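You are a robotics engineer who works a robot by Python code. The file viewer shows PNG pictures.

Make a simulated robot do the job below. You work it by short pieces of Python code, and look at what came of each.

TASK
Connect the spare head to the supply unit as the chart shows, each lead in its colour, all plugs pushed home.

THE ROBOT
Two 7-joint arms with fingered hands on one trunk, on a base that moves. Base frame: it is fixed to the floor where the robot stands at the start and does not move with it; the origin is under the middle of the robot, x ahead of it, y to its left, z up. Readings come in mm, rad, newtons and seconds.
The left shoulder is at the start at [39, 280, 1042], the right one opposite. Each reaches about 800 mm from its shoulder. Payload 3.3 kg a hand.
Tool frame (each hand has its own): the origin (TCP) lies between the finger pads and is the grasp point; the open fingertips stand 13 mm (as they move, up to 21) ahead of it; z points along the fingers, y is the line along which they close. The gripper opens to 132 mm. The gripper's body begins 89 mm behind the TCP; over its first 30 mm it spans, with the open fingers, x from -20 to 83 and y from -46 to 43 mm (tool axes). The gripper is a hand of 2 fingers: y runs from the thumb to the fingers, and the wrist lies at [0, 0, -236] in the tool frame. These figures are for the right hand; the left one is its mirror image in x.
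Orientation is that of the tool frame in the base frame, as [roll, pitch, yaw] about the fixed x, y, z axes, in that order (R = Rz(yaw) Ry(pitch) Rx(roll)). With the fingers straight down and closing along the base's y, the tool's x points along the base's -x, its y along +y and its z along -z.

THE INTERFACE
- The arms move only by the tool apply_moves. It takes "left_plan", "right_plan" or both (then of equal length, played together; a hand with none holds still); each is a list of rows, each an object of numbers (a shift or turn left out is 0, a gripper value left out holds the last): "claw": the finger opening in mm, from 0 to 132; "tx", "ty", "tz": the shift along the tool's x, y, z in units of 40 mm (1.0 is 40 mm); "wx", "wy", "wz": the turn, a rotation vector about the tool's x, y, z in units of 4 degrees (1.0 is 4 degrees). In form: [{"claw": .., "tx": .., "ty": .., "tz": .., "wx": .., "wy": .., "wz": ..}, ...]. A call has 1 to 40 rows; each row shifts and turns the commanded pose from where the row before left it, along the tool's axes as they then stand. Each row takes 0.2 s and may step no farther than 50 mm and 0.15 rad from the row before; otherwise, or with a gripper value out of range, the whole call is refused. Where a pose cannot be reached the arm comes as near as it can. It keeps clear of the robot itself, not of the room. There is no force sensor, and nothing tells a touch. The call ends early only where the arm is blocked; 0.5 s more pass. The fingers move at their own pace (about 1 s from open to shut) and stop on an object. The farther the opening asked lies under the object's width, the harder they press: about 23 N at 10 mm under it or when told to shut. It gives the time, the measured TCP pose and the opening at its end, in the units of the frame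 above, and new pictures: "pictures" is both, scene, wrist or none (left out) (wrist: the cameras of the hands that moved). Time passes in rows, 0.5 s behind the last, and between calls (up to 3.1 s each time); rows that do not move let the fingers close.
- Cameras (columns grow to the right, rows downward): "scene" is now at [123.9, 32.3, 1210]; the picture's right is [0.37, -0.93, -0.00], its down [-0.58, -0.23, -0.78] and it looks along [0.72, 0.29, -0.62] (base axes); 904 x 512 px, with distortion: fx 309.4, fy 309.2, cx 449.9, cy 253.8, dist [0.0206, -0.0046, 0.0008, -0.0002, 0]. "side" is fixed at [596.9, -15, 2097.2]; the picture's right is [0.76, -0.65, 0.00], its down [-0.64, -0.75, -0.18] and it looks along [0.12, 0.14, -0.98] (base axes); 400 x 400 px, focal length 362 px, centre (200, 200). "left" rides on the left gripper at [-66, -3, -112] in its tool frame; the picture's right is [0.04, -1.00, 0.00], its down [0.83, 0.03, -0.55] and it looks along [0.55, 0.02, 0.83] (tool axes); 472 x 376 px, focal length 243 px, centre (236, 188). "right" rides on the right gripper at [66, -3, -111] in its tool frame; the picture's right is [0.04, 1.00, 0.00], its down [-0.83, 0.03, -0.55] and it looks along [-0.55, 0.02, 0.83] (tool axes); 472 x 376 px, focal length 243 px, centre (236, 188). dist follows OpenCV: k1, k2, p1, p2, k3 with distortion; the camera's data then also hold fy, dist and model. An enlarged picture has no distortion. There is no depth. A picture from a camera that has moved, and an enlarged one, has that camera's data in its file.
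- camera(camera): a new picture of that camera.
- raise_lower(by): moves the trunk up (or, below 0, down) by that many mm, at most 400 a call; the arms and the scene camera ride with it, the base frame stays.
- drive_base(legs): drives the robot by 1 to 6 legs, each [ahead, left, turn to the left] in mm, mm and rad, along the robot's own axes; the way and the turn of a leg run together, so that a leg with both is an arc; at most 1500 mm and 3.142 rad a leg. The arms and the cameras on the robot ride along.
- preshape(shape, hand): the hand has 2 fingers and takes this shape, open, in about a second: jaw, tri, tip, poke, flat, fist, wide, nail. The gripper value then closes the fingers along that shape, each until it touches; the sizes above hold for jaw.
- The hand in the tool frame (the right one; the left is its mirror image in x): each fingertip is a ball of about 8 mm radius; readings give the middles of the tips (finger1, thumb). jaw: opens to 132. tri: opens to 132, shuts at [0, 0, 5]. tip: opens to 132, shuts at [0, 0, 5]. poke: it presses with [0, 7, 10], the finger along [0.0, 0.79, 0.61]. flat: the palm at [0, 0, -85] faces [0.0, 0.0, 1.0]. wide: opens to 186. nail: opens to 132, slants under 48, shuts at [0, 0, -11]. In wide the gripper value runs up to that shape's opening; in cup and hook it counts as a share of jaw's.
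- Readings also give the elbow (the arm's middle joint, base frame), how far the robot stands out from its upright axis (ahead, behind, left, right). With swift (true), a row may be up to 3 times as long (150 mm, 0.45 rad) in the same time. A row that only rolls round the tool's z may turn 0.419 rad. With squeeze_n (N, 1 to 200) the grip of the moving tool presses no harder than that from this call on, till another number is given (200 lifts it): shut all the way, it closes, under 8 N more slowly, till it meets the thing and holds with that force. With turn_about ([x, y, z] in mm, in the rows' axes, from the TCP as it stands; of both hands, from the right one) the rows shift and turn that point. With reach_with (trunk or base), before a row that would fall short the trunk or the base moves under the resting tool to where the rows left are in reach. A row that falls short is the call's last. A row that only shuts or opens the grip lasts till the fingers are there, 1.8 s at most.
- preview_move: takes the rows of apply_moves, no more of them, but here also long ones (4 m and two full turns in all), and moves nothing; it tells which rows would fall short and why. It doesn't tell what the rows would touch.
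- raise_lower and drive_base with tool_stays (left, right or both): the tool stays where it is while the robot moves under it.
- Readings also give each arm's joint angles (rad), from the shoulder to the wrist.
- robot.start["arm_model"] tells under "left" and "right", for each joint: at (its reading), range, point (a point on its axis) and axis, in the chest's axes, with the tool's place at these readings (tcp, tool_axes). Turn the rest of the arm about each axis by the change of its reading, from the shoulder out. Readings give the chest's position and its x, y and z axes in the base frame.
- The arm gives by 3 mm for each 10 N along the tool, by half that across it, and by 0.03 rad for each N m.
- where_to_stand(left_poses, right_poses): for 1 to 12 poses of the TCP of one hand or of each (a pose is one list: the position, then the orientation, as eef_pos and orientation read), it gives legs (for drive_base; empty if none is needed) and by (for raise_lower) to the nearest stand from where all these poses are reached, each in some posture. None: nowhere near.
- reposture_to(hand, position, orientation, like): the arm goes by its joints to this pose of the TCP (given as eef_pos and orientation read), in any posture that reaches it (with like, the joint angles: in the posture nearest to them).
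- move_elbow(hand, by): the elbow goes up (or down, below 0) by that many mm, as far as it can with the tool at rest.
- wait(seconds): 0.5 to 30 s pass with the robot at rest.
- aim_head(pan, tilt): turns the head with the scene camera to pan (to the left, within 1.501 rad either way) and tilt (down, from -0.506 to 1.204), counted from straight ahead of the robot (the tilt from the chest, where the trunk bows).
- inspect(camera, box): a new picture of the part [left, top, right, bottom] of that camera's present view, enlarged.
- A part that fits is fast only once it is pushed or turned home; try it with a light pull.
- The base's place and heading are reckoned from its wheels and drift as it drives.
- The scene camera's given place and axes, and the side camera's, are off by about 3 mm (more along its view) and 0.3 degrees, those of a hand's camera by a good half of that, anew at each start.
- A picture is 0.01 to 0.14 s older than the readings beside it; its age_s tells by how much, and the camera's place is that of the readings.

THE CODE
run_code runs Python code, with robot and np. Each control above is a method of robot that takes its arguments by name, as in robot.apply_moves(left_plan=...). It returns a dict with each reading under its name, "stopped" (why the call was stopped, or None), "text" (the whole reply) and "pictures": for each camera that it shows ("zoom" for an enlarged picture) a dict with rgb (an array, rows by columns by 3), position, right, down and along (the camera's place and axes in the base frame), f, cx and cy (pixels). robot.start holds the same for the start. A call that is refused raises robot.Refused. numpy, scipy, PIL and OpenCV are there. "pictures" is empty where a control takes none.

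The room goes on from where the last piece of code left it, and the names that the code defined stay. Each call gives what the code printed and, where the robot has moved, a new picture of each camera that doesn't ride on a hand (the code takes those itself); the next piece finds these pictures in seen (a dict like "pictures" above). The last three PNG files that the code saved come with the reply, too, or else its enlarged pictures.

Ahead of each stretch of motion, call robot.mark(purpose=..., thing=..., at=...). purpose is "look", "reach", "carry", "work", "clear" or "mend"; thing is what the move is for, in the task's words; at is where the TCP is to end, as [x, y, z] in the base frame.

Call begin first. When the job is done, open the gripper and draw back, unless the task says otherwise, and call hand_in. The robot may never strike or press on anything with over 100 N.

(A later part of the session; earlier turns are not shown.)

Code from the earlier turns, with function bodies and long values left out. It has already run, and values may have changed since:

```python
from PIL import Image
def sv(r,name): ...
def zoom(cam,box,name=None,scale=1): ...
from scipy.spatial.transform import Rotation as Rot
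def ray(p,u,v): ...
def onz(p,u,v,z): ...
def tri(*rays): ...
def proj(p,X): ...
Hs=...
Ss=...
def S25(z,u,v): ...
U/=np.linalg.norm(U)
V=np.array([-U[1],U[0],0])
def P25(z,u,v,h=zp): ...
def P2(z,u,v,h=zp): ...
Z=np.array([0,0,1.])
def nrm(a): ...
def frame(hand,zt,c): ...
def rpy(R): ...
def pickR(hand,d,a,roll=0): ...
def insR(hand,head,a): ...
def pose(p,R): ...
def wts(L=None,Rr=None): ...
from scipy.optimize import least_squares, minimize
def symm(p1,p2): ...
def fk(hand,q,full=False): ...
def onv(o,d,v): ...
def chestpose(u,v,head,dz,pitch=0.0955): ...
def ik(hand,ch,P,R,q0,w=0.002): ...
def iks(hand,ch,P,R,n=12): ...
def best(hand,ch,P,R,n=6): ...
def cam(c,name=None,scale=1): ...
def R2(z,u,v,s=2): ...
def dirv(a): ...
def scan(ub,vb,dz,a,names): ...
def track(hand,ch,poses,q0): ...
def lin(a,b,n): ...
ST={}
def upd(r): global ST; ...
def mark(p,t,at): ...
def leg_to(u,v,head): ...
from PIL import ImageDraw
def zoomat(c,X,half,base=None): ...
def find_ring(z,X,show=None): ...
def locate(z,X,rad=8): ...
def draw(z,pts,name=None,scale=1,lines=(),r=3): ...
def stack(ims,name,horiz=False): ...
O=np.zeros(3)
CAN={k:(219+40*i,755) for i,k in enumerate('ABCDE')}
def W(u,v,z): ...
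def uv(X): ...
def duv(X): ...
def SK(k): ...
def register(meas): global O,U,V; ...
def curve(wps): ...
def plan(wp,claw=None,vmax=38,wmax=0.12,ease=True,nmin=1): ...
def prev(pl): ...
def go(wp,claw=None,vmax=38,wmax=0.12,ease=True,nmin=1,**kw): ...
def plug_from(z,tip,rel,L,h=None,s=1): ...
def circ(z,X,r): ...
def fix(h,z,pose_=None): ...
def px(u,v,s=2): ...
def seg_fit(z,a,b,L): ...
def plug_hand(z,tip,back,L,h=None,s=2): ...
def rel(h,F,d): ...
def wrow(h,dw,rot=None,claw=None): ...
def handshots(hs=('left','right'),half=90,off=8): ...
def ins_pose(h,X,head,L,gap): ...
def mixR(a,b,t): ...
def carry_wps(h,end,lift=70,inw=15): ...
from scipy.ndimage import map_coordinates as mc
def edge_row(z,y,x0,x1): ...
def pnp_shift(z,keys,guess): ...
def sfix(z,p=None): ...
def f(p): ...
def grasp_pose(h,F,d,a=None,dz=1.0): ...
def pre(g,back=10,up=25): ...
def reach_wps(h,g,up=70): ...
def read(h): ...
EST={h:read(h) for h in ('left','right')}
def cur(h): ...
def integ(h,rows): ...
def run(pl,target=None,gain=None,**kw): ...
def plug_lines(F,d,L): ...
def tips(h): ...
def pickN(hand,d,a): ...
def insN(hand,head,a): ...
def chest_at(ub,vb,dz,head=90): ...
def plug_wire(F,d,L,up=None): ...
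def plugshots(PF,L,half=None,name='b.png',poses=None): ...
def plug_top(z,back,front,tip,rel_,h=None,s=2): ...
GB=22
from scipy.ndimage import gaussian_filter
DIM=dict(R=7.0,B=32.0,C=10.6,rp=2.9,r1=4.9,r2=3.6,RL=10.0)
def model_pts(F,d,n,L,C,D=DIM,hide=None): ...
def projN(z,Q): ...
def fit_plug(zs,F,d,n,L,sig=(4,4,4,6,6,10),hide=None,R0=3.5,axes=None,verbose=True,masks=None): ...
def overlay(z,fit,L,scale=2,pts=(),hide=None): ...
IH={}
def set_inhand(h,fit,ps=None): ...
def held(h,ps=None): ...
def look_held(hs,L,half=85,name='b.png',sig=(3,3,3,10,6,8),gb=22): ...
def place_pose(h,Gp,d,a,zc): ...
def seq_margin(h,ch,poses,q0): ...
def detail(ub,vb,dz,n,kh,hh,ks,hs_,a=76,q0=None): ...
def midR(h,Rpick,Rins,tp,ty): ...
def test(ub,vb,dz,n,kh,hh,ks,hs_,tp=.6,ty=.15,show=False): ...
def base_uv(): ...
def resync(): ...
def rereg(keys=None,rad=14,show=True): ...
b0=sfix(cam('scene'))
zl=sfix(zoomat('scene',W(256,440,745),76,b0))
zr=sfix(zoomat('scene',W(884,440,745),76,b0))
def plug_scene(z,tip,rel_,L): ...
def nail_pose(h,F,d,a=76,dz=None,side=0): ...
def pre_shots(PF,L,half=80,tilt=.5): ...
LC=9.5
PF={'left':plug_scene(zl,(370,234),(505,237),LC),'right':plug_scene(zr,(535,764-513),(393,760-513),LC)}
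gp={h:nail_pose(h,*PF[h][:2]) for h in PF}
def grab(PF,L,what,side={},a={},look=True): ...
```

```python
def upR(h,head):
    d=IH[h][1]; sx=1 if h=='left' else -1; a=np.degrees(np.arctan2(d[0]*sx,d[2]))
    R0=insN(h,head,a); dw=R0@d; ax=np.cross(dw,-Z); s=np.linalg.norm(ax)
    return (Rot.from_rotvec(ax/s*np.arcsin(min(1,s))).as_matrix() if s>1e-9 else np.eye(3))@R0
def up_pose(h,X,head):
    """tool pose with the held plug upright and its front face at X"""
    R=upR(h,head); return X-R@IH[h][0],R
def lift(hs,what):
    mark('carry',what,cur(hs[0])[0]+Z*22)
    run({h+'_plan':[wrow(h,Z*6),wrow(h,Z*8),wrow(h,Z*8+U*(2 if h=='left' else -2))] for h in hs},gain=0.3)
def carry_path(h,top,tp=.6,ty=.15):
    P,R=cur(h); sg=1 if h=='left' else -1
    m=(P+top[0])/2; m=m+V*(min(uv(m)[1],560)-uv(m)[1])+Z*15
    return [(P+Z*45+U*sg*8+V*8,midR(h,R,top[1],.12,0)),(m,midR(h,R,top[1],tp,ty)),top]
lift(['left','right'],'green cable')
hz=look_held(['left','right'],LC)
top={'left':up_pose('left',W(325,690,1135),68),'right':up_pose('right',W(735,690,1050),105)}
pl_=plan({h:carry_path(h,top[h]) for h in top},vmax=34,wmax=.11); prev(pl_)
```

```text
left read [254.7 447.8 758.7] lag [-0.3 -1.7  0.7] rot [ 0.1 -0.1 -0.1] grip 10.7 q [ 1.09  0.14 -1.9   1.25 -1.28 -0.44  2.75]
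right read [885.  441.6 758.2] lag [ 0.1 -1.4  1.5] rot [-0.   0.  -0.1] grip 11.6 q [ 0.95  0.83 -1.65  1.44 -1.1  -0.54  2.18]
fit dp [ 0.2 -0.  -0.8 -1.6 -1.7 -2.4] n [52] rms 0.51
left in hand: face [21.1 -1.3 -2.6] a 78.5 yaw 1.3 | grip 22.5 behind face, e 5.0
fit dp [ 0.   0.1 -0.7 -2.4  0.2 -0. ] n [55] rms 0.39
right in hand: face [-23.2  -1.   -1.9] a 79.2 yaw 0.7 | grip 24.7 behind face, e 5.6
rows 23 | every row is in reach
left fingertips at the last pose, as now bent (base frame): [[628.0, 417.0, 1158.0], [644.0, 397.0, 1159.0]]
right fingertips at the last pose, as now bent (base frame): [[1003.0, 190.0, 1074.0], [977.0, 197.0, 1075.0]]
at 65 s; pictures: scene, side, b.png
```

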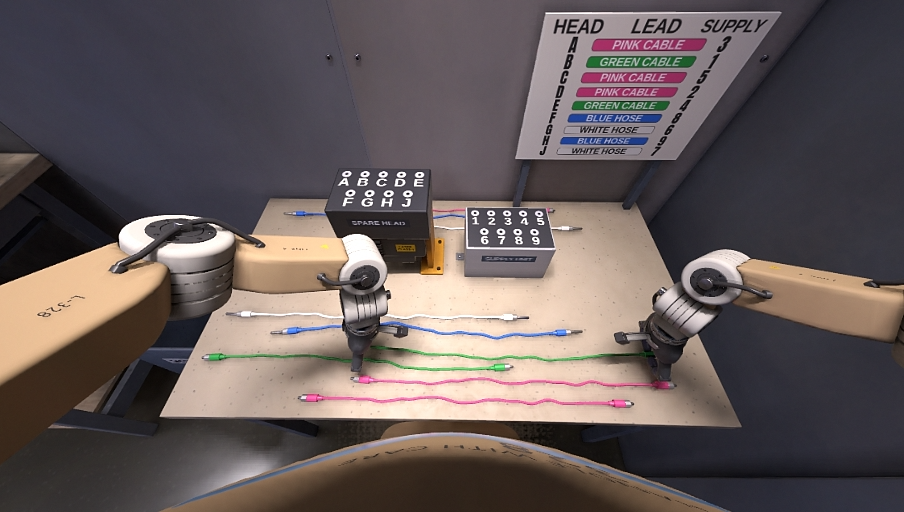

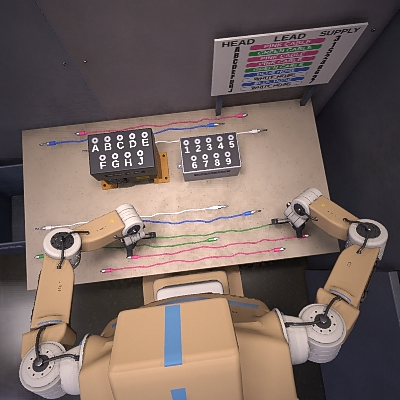

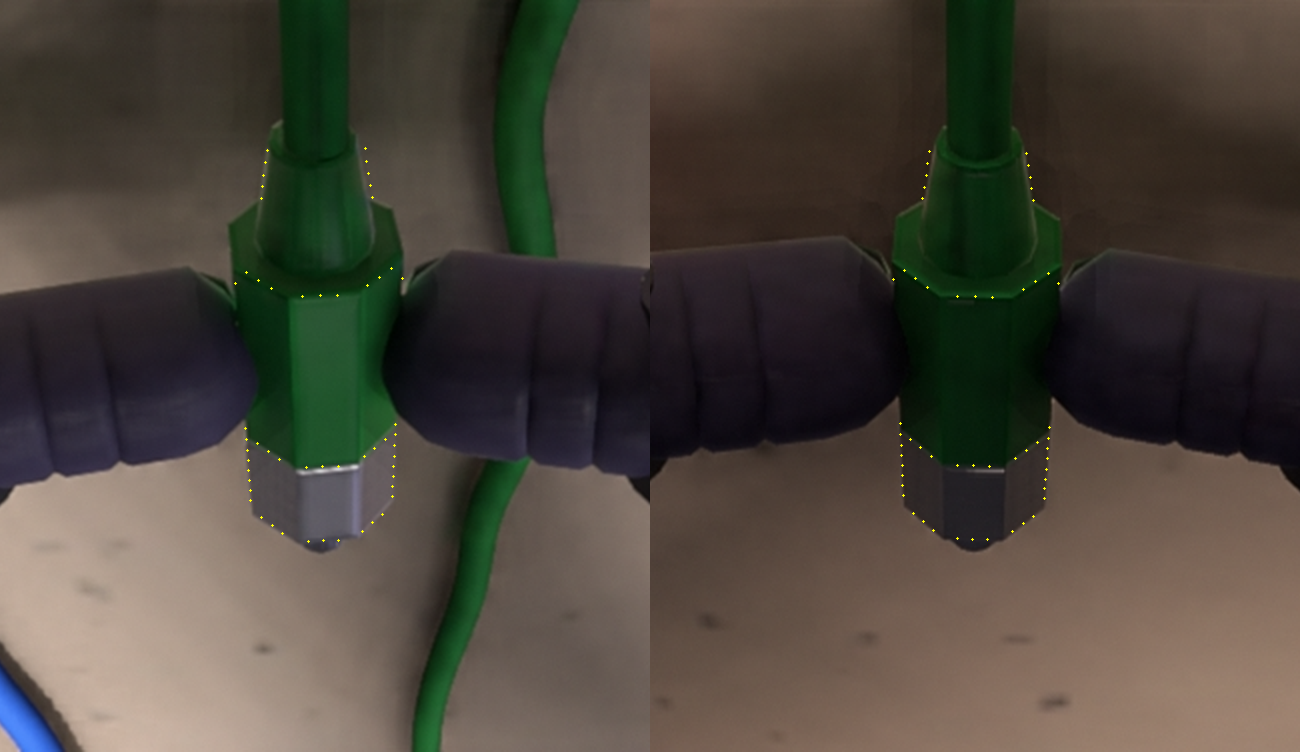

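```python
r=run({'left_plan':[{'claw':0},{}],'right_plan':[{'claw':0},{}]},squeeze_n=12)
hz=look_held(['left','right'],LC,name='a.png')
if min(ST['left_grip_width'],ST['right_grip_width'])>8.5:
    top={'left':up_pose('left',W(325,690,1135),68),'right':up_pose('right',W(735,690,1050),105)}
    mark('carry','green cable',up_pose('left',SK('E'),68)[0])
    r=go({h:carry_path(h,top[h]) for h in top},vmax=34,wmax=.11)
    hz=look_held(['left','right'],LC)
    z=zoom('scene',[290,30,690,256],'c.png',1.5)
```

```text
left read [254.6 447.7 758.6] lag [-0.3 -1.2  0.4] rot [-0.  -0.1 -0.2] grip 9.6 q [ 1.09  0.14 -1.9   1.25 -1.28 -0.44  2.74]
right read [884.8 441.6 758.1] lag [-0.  -1.   0.9] rot [-0.1  0.  -0.1] grip 10.5 q [ 0.95  0.83 -1.65  1.44 -1.1  -0.54  2.17]
fit dp [-1.  -0.6  1.  -0.2  1.6 -3.8] n [61] rms 0.57
left in hand: face [20.3 -1.3 -3.8] a 78.7 yaw -0.3 | grip 21.6 behind face, e 3.9
fit dp [ 0.3 -0.2 -0.4 -0.2 -0.2 -0.6] n [54] rms 0.43
right in hand: face [-23.4  -1.2  -1.5] a 79.4 yaw 0.5 | grip 25.0 behind face, e 6.0
left read [ 325.9  697.2 1152.2] lag [-0.9 -0.5 -2. ] rot [-0.4 -0.1  0.1] grip 7.8 q [ 0.98  0.71 -1.18  1.98  0.   -0.83  2.74]
right read [ 736.8  695.5 1074.8] lag [ 1.9 -0.5  2.1] rot [-0.  -0.  -0.2] grip 10.2 q [ 0.47  0.93 -0.83  1.91  0.18 -0.48  2.54]
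fit dp [  1.7   1.   -3.   -7.6  -2.4 -10.7] n [64] rms 0.61
left in hand: face [21.8 -1.7 -3.2] a 86.5 yaw 0.8 | grip 22.2 behind face, e 6.7
fit dp [  1.   -0.1   0.1 -13.3  -0.2  -1.4] n [64] rms 0.51
right in hand: face [-24.8  -1.3  -6.1] a 92.7 yaw 0.5 | grip 24.4 behind face, e 7.1
at 72 s; pictures: scene, side, a.png, b.png, c.png
```

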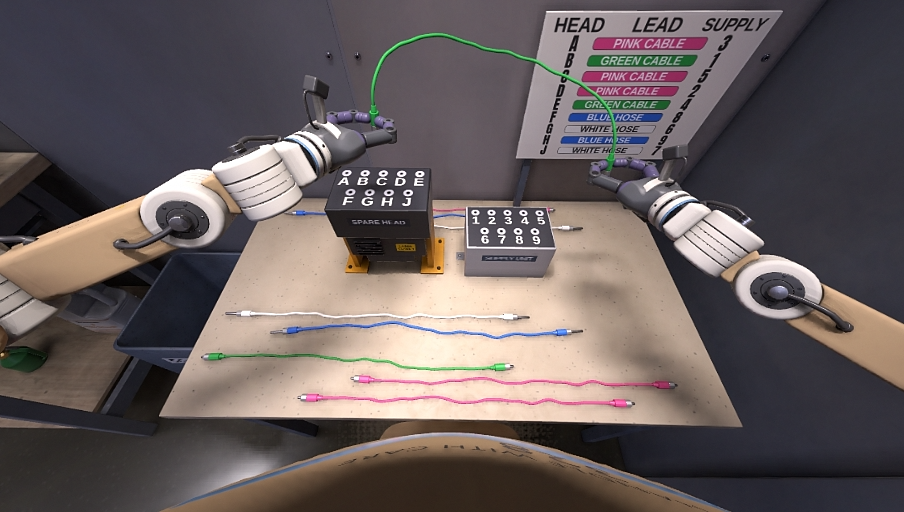

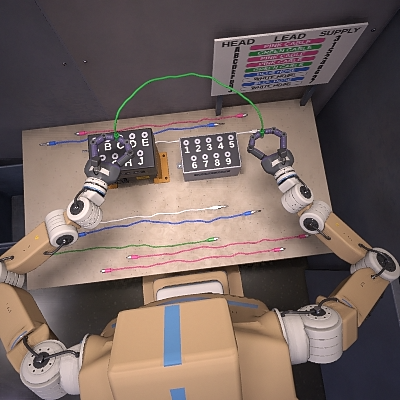

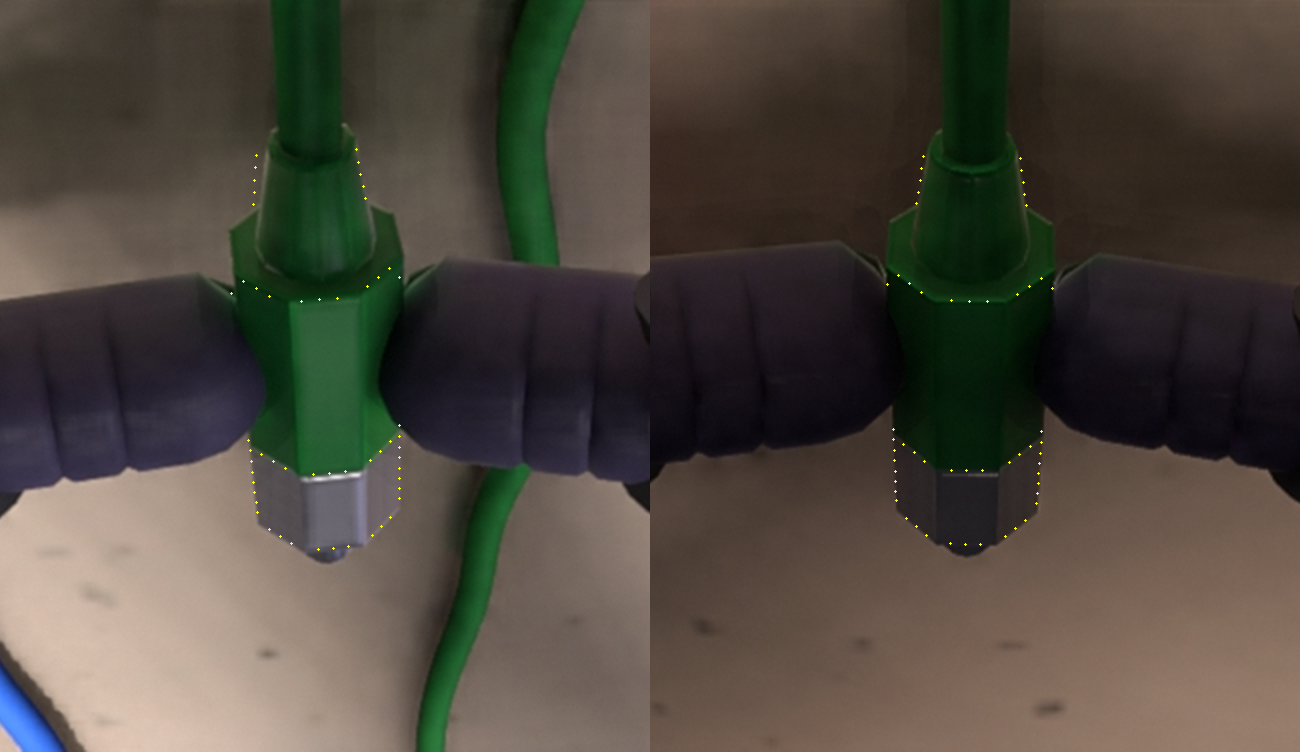

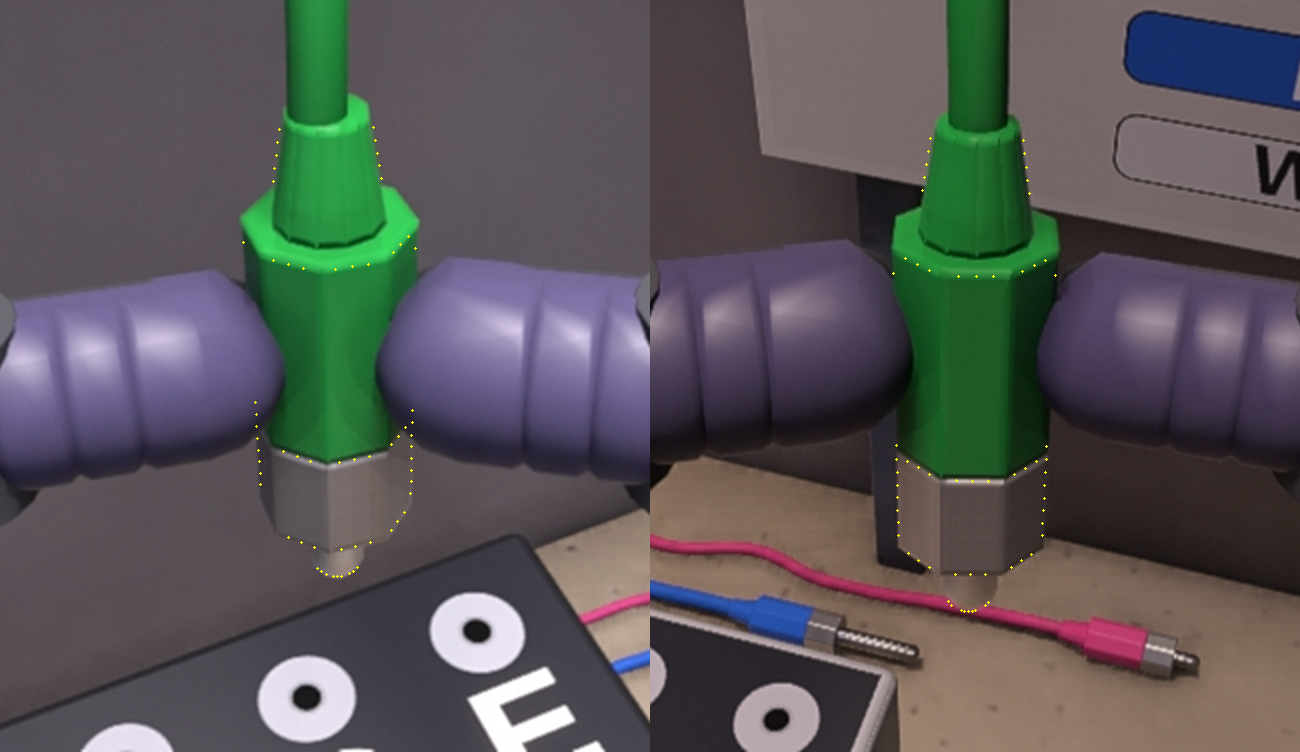

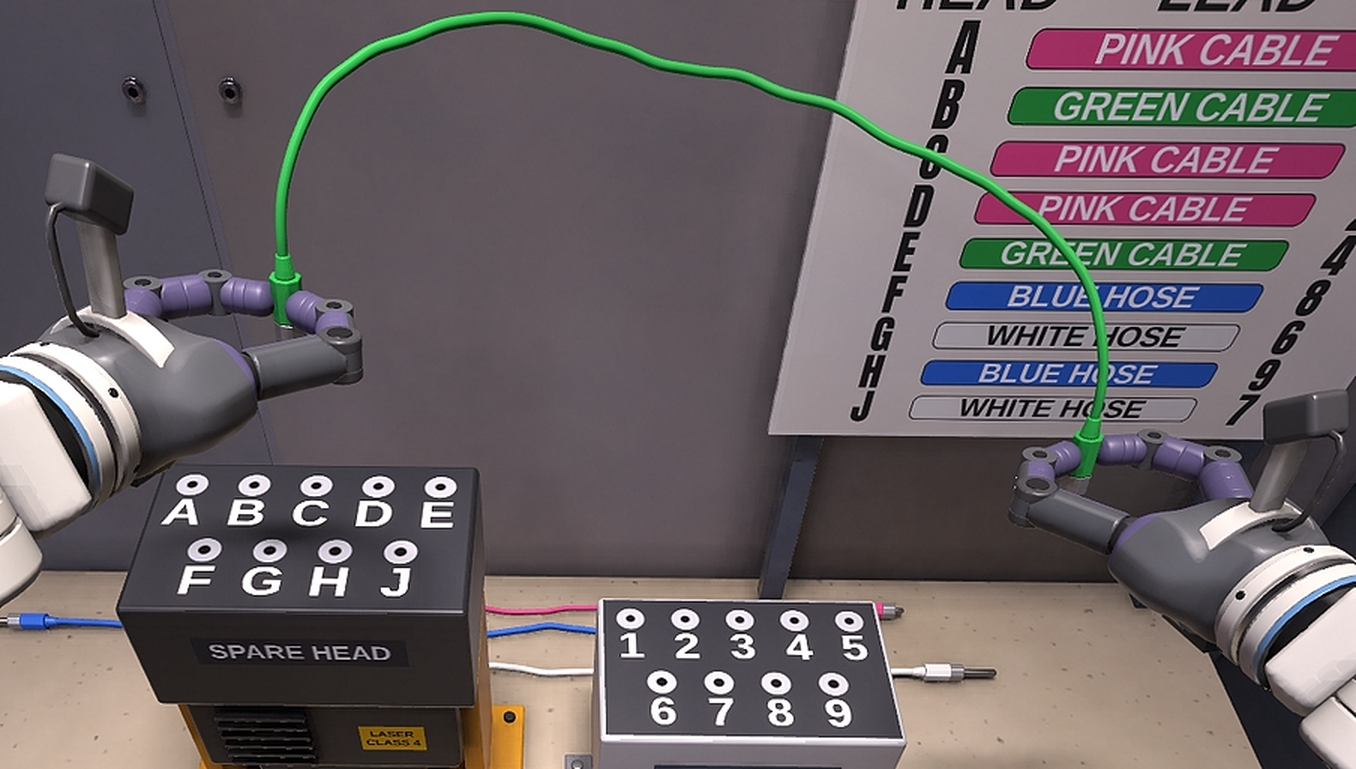

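```python
def refit(z,F,d,n,L,gb=23,rolls=(0,-22,22),sig=(3,3,3,10,6,8)):
    best_=None
    for ro in rolls:
        n2=Rot.from_rotvec(d*np.radians(ro)).apply(n)
        ft=fit_plug([z],F,d,n2,L,sig=sig,hide=(gb-10,gb+6),verbose=False); ft=fit_plug([z],*ft,L,sig=sig,hide=(gb-10,gb+6),R0=1.5,verbose=False)
        s=edge_score(z,ft,L,(gb-10,gb+6))
        if best_ is None or s>best_[0]: best_=(s,ft)
    return best_
def edge_score(z,ft,L,hide):
    im=np.sqrt(np.array(z['rgb']).astype(np.float32)+4); im=[gaussian_filter(im[...,c],.8) for c in range(3)]
    P,T,tag=model_pts(*ft,L,z['position'],hide=hide); x=projN(z,P); t=projN(z,P+T*.5)-x; t/=np.linalg.norm(t,axis=1)[:,None]+1e-9; nn=np.c_[-t[:,1],t[:,0]]
    g=np.linalg.norm([mc(c,(x+nn*1.2)[:,::-1].T,order=1,mode='nearest')-mc(c,(x-nn*1.2)[:,::-1].T,order=1,mode='nearest') for c in im],axis=0)
    return np.minimum(g,1.5).mean()
def canon(h,ft):
    F,d,n=ft; P,R=cur(h); k=int(np.argmax([Rot.from_rotvec(d*np.pi/4*i).apply(n)@(-R[:,2]) for i in range(8)])); return F,d,Rot.from_rotvec(d*np.pi/4*k).apply(n)
DIM.update(r1=5.0,r2=3.3)
def look_held(hs,L,half=85,name='b.png',scene=False,off=0):
    out={}; ims=[]; ims2=[]
    for h in hs:
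        F,d,n=held(h); z=fix(h,zoomat(h,F+d*((L-42)/2+off),half,fix(h,cam(h))))
        s,ft=refit(z,F,d,n,L); ft=canon(h,ft); set_inhand(h,ft); out[h]=z
        print('   score %.2f roll %.0f  world tilt (u,v) %s'%(s,np.degrees(np.arcsin(IH[h][2][1])),np.degrees(duv(ft[1])[:2]).round(1)))
        ims.append(overlay(z,ft,L,hide=(13,29)).crop((150,0,800,752)))
        if scene:
            zs_=sfix(zoomat('scene',F-d*12,50,sfix(cam('scene')))); out[h+'s']=zs_
            ims2.append(overlay(zs_,ft,L,scale=1.5,hide=(13,29)).crop((353,50,1003,720)))
    im=Image.new('RGB',(650*len(hs),752+(670 if scene else 0)))
    for i,x in enumerate(ims): im.paste(x,(650*i,0))
    for i,x in enumerate(ims2): im.paste(x,(650*i,752))
    im.save(name); return out
hz=look_held(['left','right'],LC,scene=True)
print(ST['left_fingertips'],ST['right_fingertips'])
```

```text
left in hand: face [21.2 -1.7 -3.7] a 86.2 yaw 0.8 | grip 21.7 behind face, e 5.9
   score 1.22 roll -17  world tilt (u,v) [-3.7 -6.8]
right in hand: face [-29.   -1.3  -2.6] a 98.0 yaw 1.1 | grip 27.3 behind face, e 13.1
   score 1.32 roll 21  world tilt (u,v) [  5.3 -17.6]
[[0.5, 10.2, -10.9], [0.3, -13.6, -12.0]] [[-0.5, 12.7, -10.6], [0.6, -13.4, -11.5]]
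at 72 s; pictures: b.png
```

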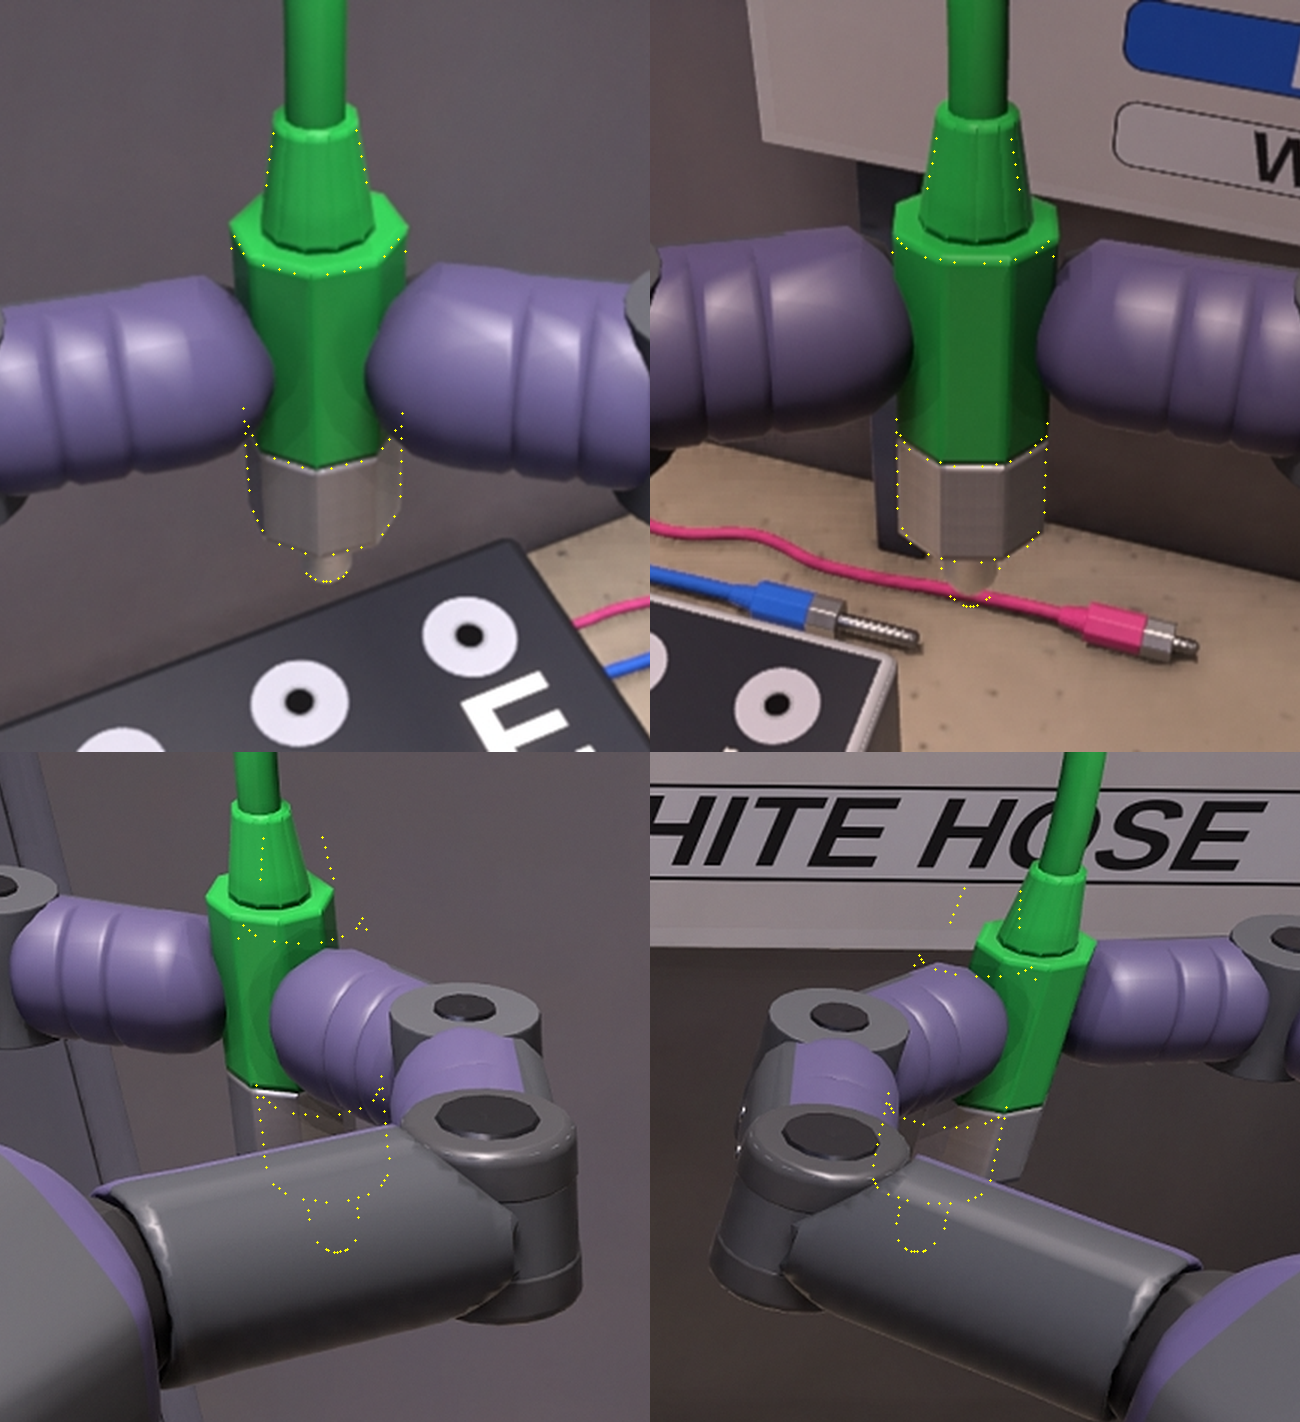

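```python
_mp=model_pts
def model_pts(F,d,n,L,C,D=DIM,hide=None):
    P,T,tag=_mp(F,d,n,L,C,D,hide); P=list(P);T=list(T)
    y=np.cross(n,d); Rc=D['R']/np.cos(np.pi/8); ang=np.pi/8+np.arange(8)*np.pi/4
    ver=[(n*np.cos(t)+y*np.sin(t))*Rc for t in ang]; fn=[n*np.cos(t+np.pi/8)+y*np.sin(t+np.pi/8) for t in ang]
    B=F-d*D['B']; v=nrm(C-B); w=nrm(np.cross(d,v)); m=np.cross(w,d)
    if v@d<-.2:
        for i in range(8):
            a,b=ver[i],ver[(i+1)%8]
            if fn[i]@v<=.2:
                for s in (.2,.4,.6,.8):
                    e=a+(b-a)*s
                    if abs(e@w)>5.4: P.append(B+e);T.append(nrm(b-a));tag.append('k')
        for t in np.radians([-50,-30,-10,10,30,50]):
            P.append(B+(m*np.cos(t)+w*np.sin(t))*D['r1']);T.append(w*np.cos(t)-m*np.sin(t));tag.append('q')
    for i in range(8):
        if fn[i]@v>.25 and fn[i-1]@v>.25:
            for s in (2,4,6,8,13,16,19,22,25,28): P.append(F+ver[i]*.985-d*s);T.append(d);tag.append('l')
    return np.array(P),np.array(T),tag
GRIP={'left':22.0,'right':24.7}; E0={'left':4.8,'right':6.0}
def look_held(hs,L,half=85,name='b.png',off=0,starts=((0,0),(5,0),(-5,0),(0,-18),(0,18)),extra=None):
    out={}; ims=[]
    for h in hs:
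        P,R=cur(h); F,d,n=held(h); z=fix(h,zoomat(h,F+d*((L-42)/2+off),half,fix(h,cam(h))))
        c=P+R@np.array([0,IH[h][0][1],-12.]); cands=[]
        for dt,ro in starts:
            d2=Rot.from_rotvec(R[:,1]*np.radians(dt)).apply(d); n0=nrm(-R[:,2]-d2*(d2@-R[:,2])); F2=c-n0*E0[h]+d2*GRIP[h]
            n2=Rot.from_rotvec(d2*np.radians(ro)).apply(nrm(n-d2*(n@d2)))
            ft=fit_plug([z],F2,d2,n2,L,sig=(1.2,3,.9,8,5,8),hide=(13,29),R0=3,verbose=False)
            cands.append((edge_score(z,ft,L,(13,29)),ft))
        s,ft=max(cands,key=lambda x:x[0]); ft=fit_plug([z],*ft,L,sig=(1,2,1,4,4,5),hide=(13,29),R0=1.2,verbose=False); ft=canon(h,ft); set_inhand(h,ft); out[h]=z
        print('   scores',[round(float(c[0]),2) for c in cands],'roll %.0f  world tilt (u,v) %s'%(np.degrees(np.arcsin(IH[h][2][1])),np.degrees(duv(ft[1])[:2]).round(1)))
        ims.append(overlay(z,ft,L,hide=(13,29)).crop((150,0,800,752)))
    stack(ims,name,True); return out
def edge_score(z,ft,L,hide):
    im=np.sqrt(np.array(z['rgb']).astype(np.float32)+4); im=[gaussian_filter(im[...,c],.6) for c in range(3)]
    P,T,tag=model_pts(*ft,L,z['position'],hide=hide); x=projN(z,P); t=projN(z,P+T*.5)-x; t/=np.linalg.norm(t,axis=1)[:,None]+1e-9; nn=np.c_[-t[:,1],t[:,0]]
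    ss=np.arange(-4,4.1,.5); X=x[:,None,:]+nn[:,None,:]*ss[None,:,None]
    g=np.linalg.norm([mc(c,[X[...,1]+nn[:,1:2]*.7,X[...,0]+nn[:,0:1]*.7],order=1,mode='nearest')-mc(c,[X[...,1]-nn[:,1:2]*.7,X[...,0]-nn[:,0:1]*.7],order=1,mode='nearest') for c in im],axis=0)
    return (g[:,8]/(g.max(1)+.15)).mean()
IH['right']=(np.array([-24.8,-1.3,-6.1]),nrm([-1,0.009,-0.047]),np.array([0.047,0,-1.]))
hz=look_held(['left','right'],LC)
```

```text
left in hand: face [19.9 -1.7 -5.2] a 86.1 yaw 0.9 | grip 20.3 behind face, e 4.6
   scores [0.69, 0.7, 0.7, 0.7, 0.69] roll -17  world tilt (u,v) [-3.7 -6.7]
right in hand: face [-23.   -1.3  -7.9] a 92.7 yaw 0.6 | grip 22.8 behind face, e 5.2
   scores [0.8, 0.8, 0.8, 0.8, 0.8] roll 1  world tilt (u,v) [  3.5 -12.7]
at 72 s; pictures: b.png
```

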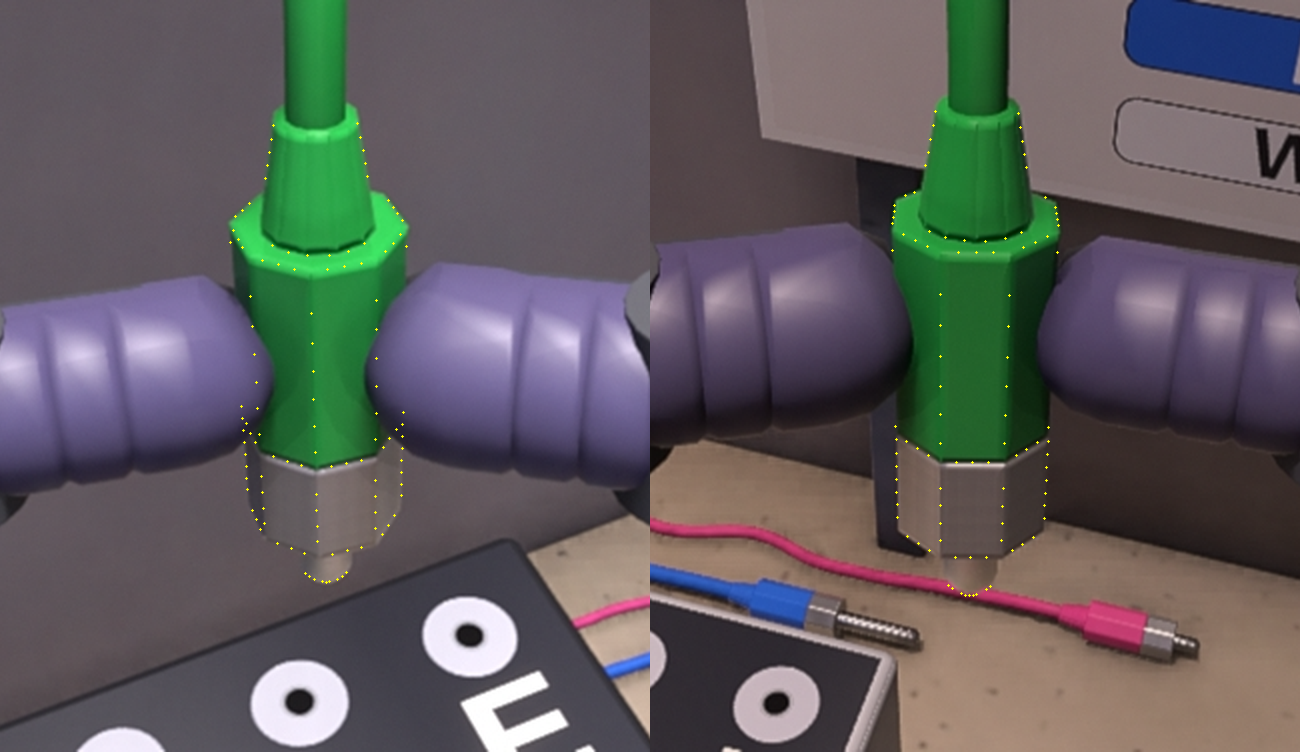

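```python
AMAX=87
def upR(h,head,amax=None):
    d=IH[h][1]; sx=1 if h=='left' else -1; a=np.degrees(np.arctan2(d[0]*sx,d[2])); am=min(a,AMAX if amax is None else amax)
    R0=insN(h,head,a); dw=R0@d; ax=np.cross(dw,-Z); s=np.linalg.norm(ax)
    R=(Rot.from_rotvec(ax/s*np.arcsin(min(1,s))).as_matrix() if s>1e-9 else np.eye(3))@R0
    return Rot.from_rotvec(np.cross(Z,dirv(head))*np.radians(a-am)).as_matrix()@R
def tip_pose(h,X,head,L,amax=None):
    R=upR(h,head,amax); return X-R@(IH[h][0]+IH[h][1]*L),R
JOB={'left':('E',66),'right':('4',105)}
hv={h:tip_pose(h,SK(k)+Z*20,hd,LC) for h,(k,hd) in JOB.items()}
print({h:duv(hv[h][1][:,2]) for h in hv})
wp={h:[(hv[h][0]+Z*45-V*10,hv[h][1]),hv[h]] for h in hv}
pl_=plan(wp,vmax=28); prev(pl_)
mark('carry','green cable',hv['left'][0]-Z*30)
r=run(pl_)
hz=look_held(['left','right'],LC)
z=zoom('scene',[290,60,690,286],'c.png',1.5)
```

```text
{'left': array([ 0.41,  0.91, -0.07]), 'right': array([-0.26,  0.96, -0.05])}
rows 10 | every row is in reach
left fingertips at the last pose, as now bent (base frame): [[711.0, 446.0, 1043.0], [724.0, 426.0, 1043.0]]
right fingertips at the last pose, as now bent (base frame): [[947.0, 306.0, 922.0], [921.0, 312.0, 922.0]]
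left read [ 378.3  762.8 1042.4] lag [-1.6  1.   2.9] rot [0.  0.1 0.1] grip 7.8 q [ 0.85  0.35 -1.37  1.28  0.45 -0.31  2.52]
right read [626.9 768.1 919.7] lag [-1.6  2.4 -2.3] rot [0.  0.  0.1] grip 9.8 q [ 0.56  0.17 -0.94  0.74  0.47  0.2   2.33]
left in hand: face [20.1 -1.9 -5.1] a 86.0 yaw 0.6 | grip 20.5 behind face, e 4.6
   scores [0.64, 0.64, 0.64, 0.63, 0.53] roll -18  world tilt (u,v) [ 0.3 -0.1]
right in hand: face [-23.2  -1.3  -8. ] a 93.5 yaw -0.1 | grip 22.9 behind face, e 5.4
   scores [0.74, 0.74, 0.74, 0.74, 0.74] roll 1  world tilt (u,v) [ 1.  -6.4]
at 75 s; pictures: scene, side, b.png, c.png
```

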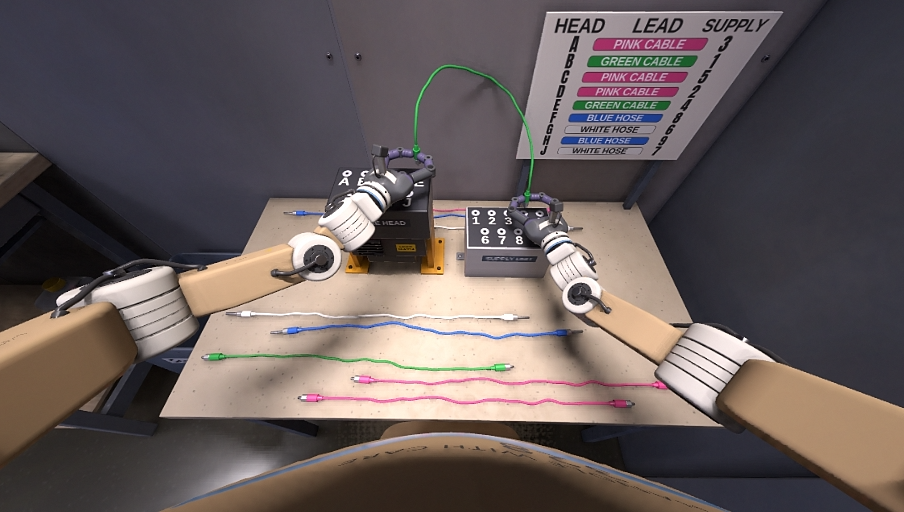

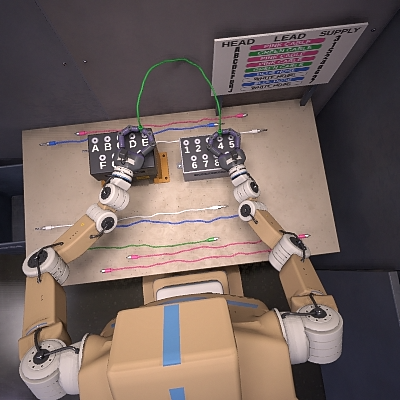

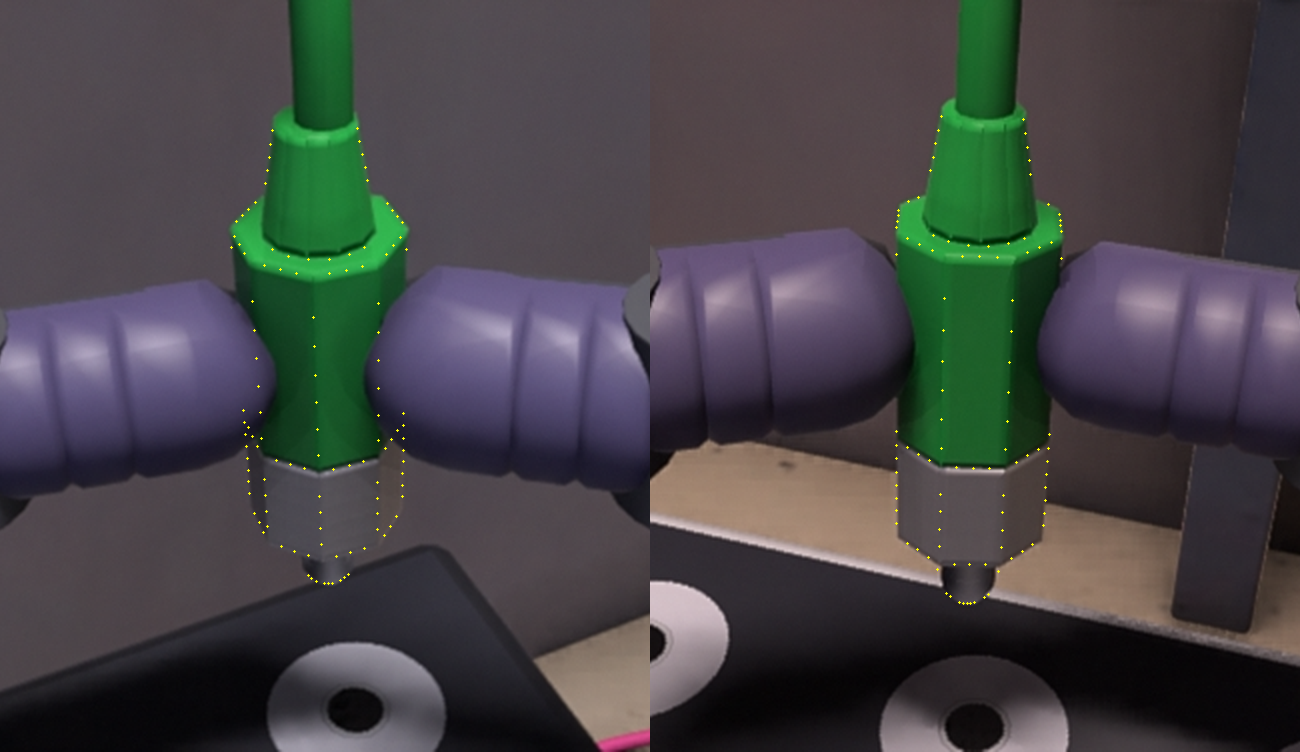

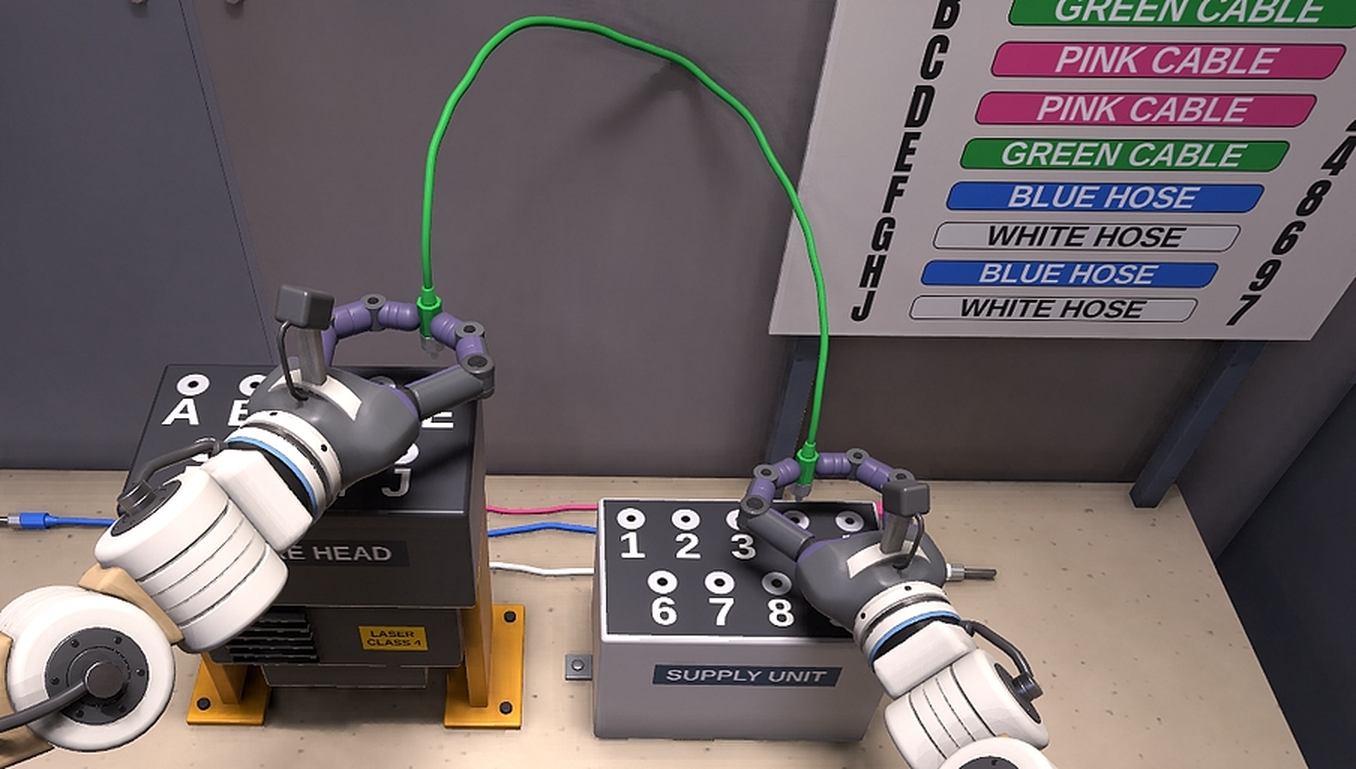

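```python
def socket_fit(z,keys,d0=None,sig=(4,4,3),R0=4,rr=10.0,verbose=False):
    """shift of the box (world) that makes its rings match the picture"""
    g0=np.array(z['rgb']).astype(np.float32).min(2); im=gaussian_filter(np.log(g0+12),.7)
    th=np.linspace(0,2*np.pi,40,endpoint=False); e=np.outer(np.cos(th),U)+np.outer(np.sin(th),V); tt=-np.outer(np.sin(th),U)+np.outer(np.cos(th),V)
    P=np.concatenate([SK(k)+e*r for k in keys for r in (rr,3.25)]); T=np.concatenate([tt]*2*len(keys)); E=np.concatenate([e*s for k in keys for s in (1,-1)])
    B=np.column_stack([U,V,Z]); p=np.zeros(3) if d0 is None else duv(d0); p0=p.copy()
    for Rmm in (R0,R0*.7,1.8,1.2,.8,.6):
        Q=P+B@p; x=projN(z,Q); t=projN(z,Q+T*.3)-x; t/=np.linalg.norm(t,axis=1)[:,None]; nn=np.c_[-t[:,1],t[:,0]]
        nn*=np.sign(((projN(z,Q+E*.3)-x)*nn).sum(1))[:,None]
        ppm=z['f']/((Q[0]-z['position'])@z['along']); Rp=max(2.,Rmm*ppm); ss=np.arange(-Rp,Rp+.01,.2); X=x[:,None,:]+nn[:,None,:]*ss[None,:,None]
        S=lambda o:mc(im,[X[...,1]+nn[:,1:2]*o,X[...,0]+nn[:,0:1]*o],order=1,mode='nearest')
        lin_=np.exp(S(-.7))-np.exp(S(.7)); g=S(-1.2)-S(1.2); i=(lin_*(g>.25)*np.exp(-.5*(ss/Rp)**2)).argmax(1); st=g[np.arange(len(i)),i]
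        H_,W_=im.shape; ok=(st>.4)&(x[:,0]>2)&(x[:,0]<W_-3)&(x[:,1]>2)&(x[:,1]<H_-3)&(i>0)&(i<len(ss)-1)
        xe=(x+nn*ss[i][:,None])[ok]; Pk=P[ok]; nk=nn[ok]; Ek=E[ok]
        def f(q):
            r=((projN(z,Pk+B@q[:3])+nk*q[3]-xe)*nk).sum(1)/max(.7,ppm*Rmm*.2); r=np.sign(r)*np.sqrt(np.log1p(r*r)); return np.r_[r,(q[:3]-p0)/np.array(sig),q[3]/.5]
        s=least_squares(f,np.r_[p,0]); p=s.x[:3]
    if verbose: print('   sockets shift',p.round(1),'n',ok.sum(),'bloom %.1f rms %.2f'%(s.x[3],np.sqrt(np.mean(s.fun**2))))
    return B@p
def ring_lines(keys,d=0):
    th=np.linspace(0,2*np.pi,25); return [[SK(k)+d+(U*np.cos(t)+V*np.sin(t))*10 for t in th] for k in keys]
def shifted(z,d): z=dict(z); z['position']=z['position']-d; return z
# the side camera in table axes (it does not move with the wheels' reckoning)
def side_now(z):
    U0=nrm([0.834,-0.552,0]); V0=np.array([-U0[1],U0[0],0]); M=np.column_stack([U,V,Z])@np.column_stack([U0,V0,Z]).T
    z=dict(z); z['position']=O+M@(z['position']+SIDE_D)
    for k in ('right','down','along'): z[k]=M@z[k]
    return z
SIDE_D=np.array([0,0,-1.])
def dots(im,z,pts,scale,col):
    dr=ImageDraw.Draw(im)
    for x,y in (projN(z,np.array(pts))+.5)*scale-.5: dr.ellipse([x-1,y-1,x+1,y+1],fill=col)
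def survey(JOB,L,name='b.png'):
    res={}; rows=[]
    for h,(k,hd) in JOB.items():
        keys=[q for q in (Hs if k in Hs else Ss)]; F,d,n=held(h); near=[q for q in keys if np.linalg.norm(SK(q)-SK(k))<70]
        b=fix(h,cam(h)); zw=fix(h,zoomat(h,SK(k),130,b)); dw=socket_fit(zw,near,verbose=True)
        zh_=fix(h,zoomat(h,(F-d*32+SK(k)-dirv(hd)*10)/2,95+max(0,(F[2]-SK(k)[2]-20))*1.0,b)); 
        dh=socket_fit(zh_,[k],d0=dw,sig=(.7,.7,.7),R0=1.5,verbose=True)
        zc=sfix(zoomat('scene',SK(k)+Z*20,50,sfix(cam('scene')))); dc=socket_fit(zc,keys,sig=(4,4,.5),R0=3,verbose=True)
        zd=side_now(zoomat('side',SK(k)+Z*15-V*15,26,side_now(cam('side')))); dd=socket_fit(zd,keys,sig=(4,4,.5),R0=4,verbose=True)
        views=[shifted(zh_,dh),shifted(zc,dc),shifted(zd,dd)]
        f1=fit_plug(views[:1],F-dh,d,n,L,sig=(1.5,2,1.5,4,4,5),hide=(13,29),R0=1.5,verbose=False)
        f3=fit_plug(views,*f1,L,sig=(2,2,2,4,4,5),hide=(13,29),R0=2.2,verbose=False,masks=[None,'bkqrc','bkq'])
        for nm,ft in (('hand',f1),('all ',f3)): print(h,nm,'tip-socket',duv(ft[0]+ft[1]*L-SK(k)).round(1),'tilt',np.degrees(duv(ft[1])[:2]).round(1))
        res[h]=dict(f1=f1,f3=f3,dh=dh,views=views)
        ims=[]
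        for z,sc_,cr in zip(views,(1.7,1.25,1.6),((100,0,700,640),(300,0,830,640),(40,0,600,640))):
            im=overlay(z,f3,L,scale=sc_,hide=(13,29)); dots(im,z,np.concatenate(ring_lines(near)),sc_,(255,0,0)); ims.append(im.crop(cr))
        stack(ims,'t.png',True); rows.append(Image.open('t.png').copy())
    import os; os.remove('t.png'); stack(rows,name); return res
SV=survey(JOB,LC)
```

```text
sockets shift [ 1.4 -0.8  0.5] n 171 bloom 0.3 rms 0.32
   sockets shift [ 1.3 -1.1  0.9] n 80 bloom 0.2 rms 0.36
   sockets shift [ 0.3 -0.8  0.5] n 52 bloom -0.6 rms 0.65
   sockets shift [-0.4 -0.3  0. ] n 137 bloom -0.0 rms 0.33
left hand tip-socket [-2.2  1.8 21. ] tilt [ 0.2 -0.1]
left all  tip-socket [-2.4  1.2 21.9] tilt [0.5 0.2]
   sockets shift [ 0.2 -0.4 -0.2] n 270 bloom 0.2 rms 0.46
   sockets shift [ 0.3 -0.9  0.2] n 80 bloom 0.2 rms 0.31
   sockets shift [-0.7 -1.   1.1] n 530 bloom -0.1 rms 0.72
   sockets shift [-1.   0.2  0.1] n 383 bloom -0.1 rms 0.49
right hand tip-socket [-1.6  2.3 18. ] tilt [ 0.9 -6.3]
right all  tip-socket [-1.5  2.  18.5] tilt [ 0.8 -5.4]
at 75 s; pictures: b.png
```

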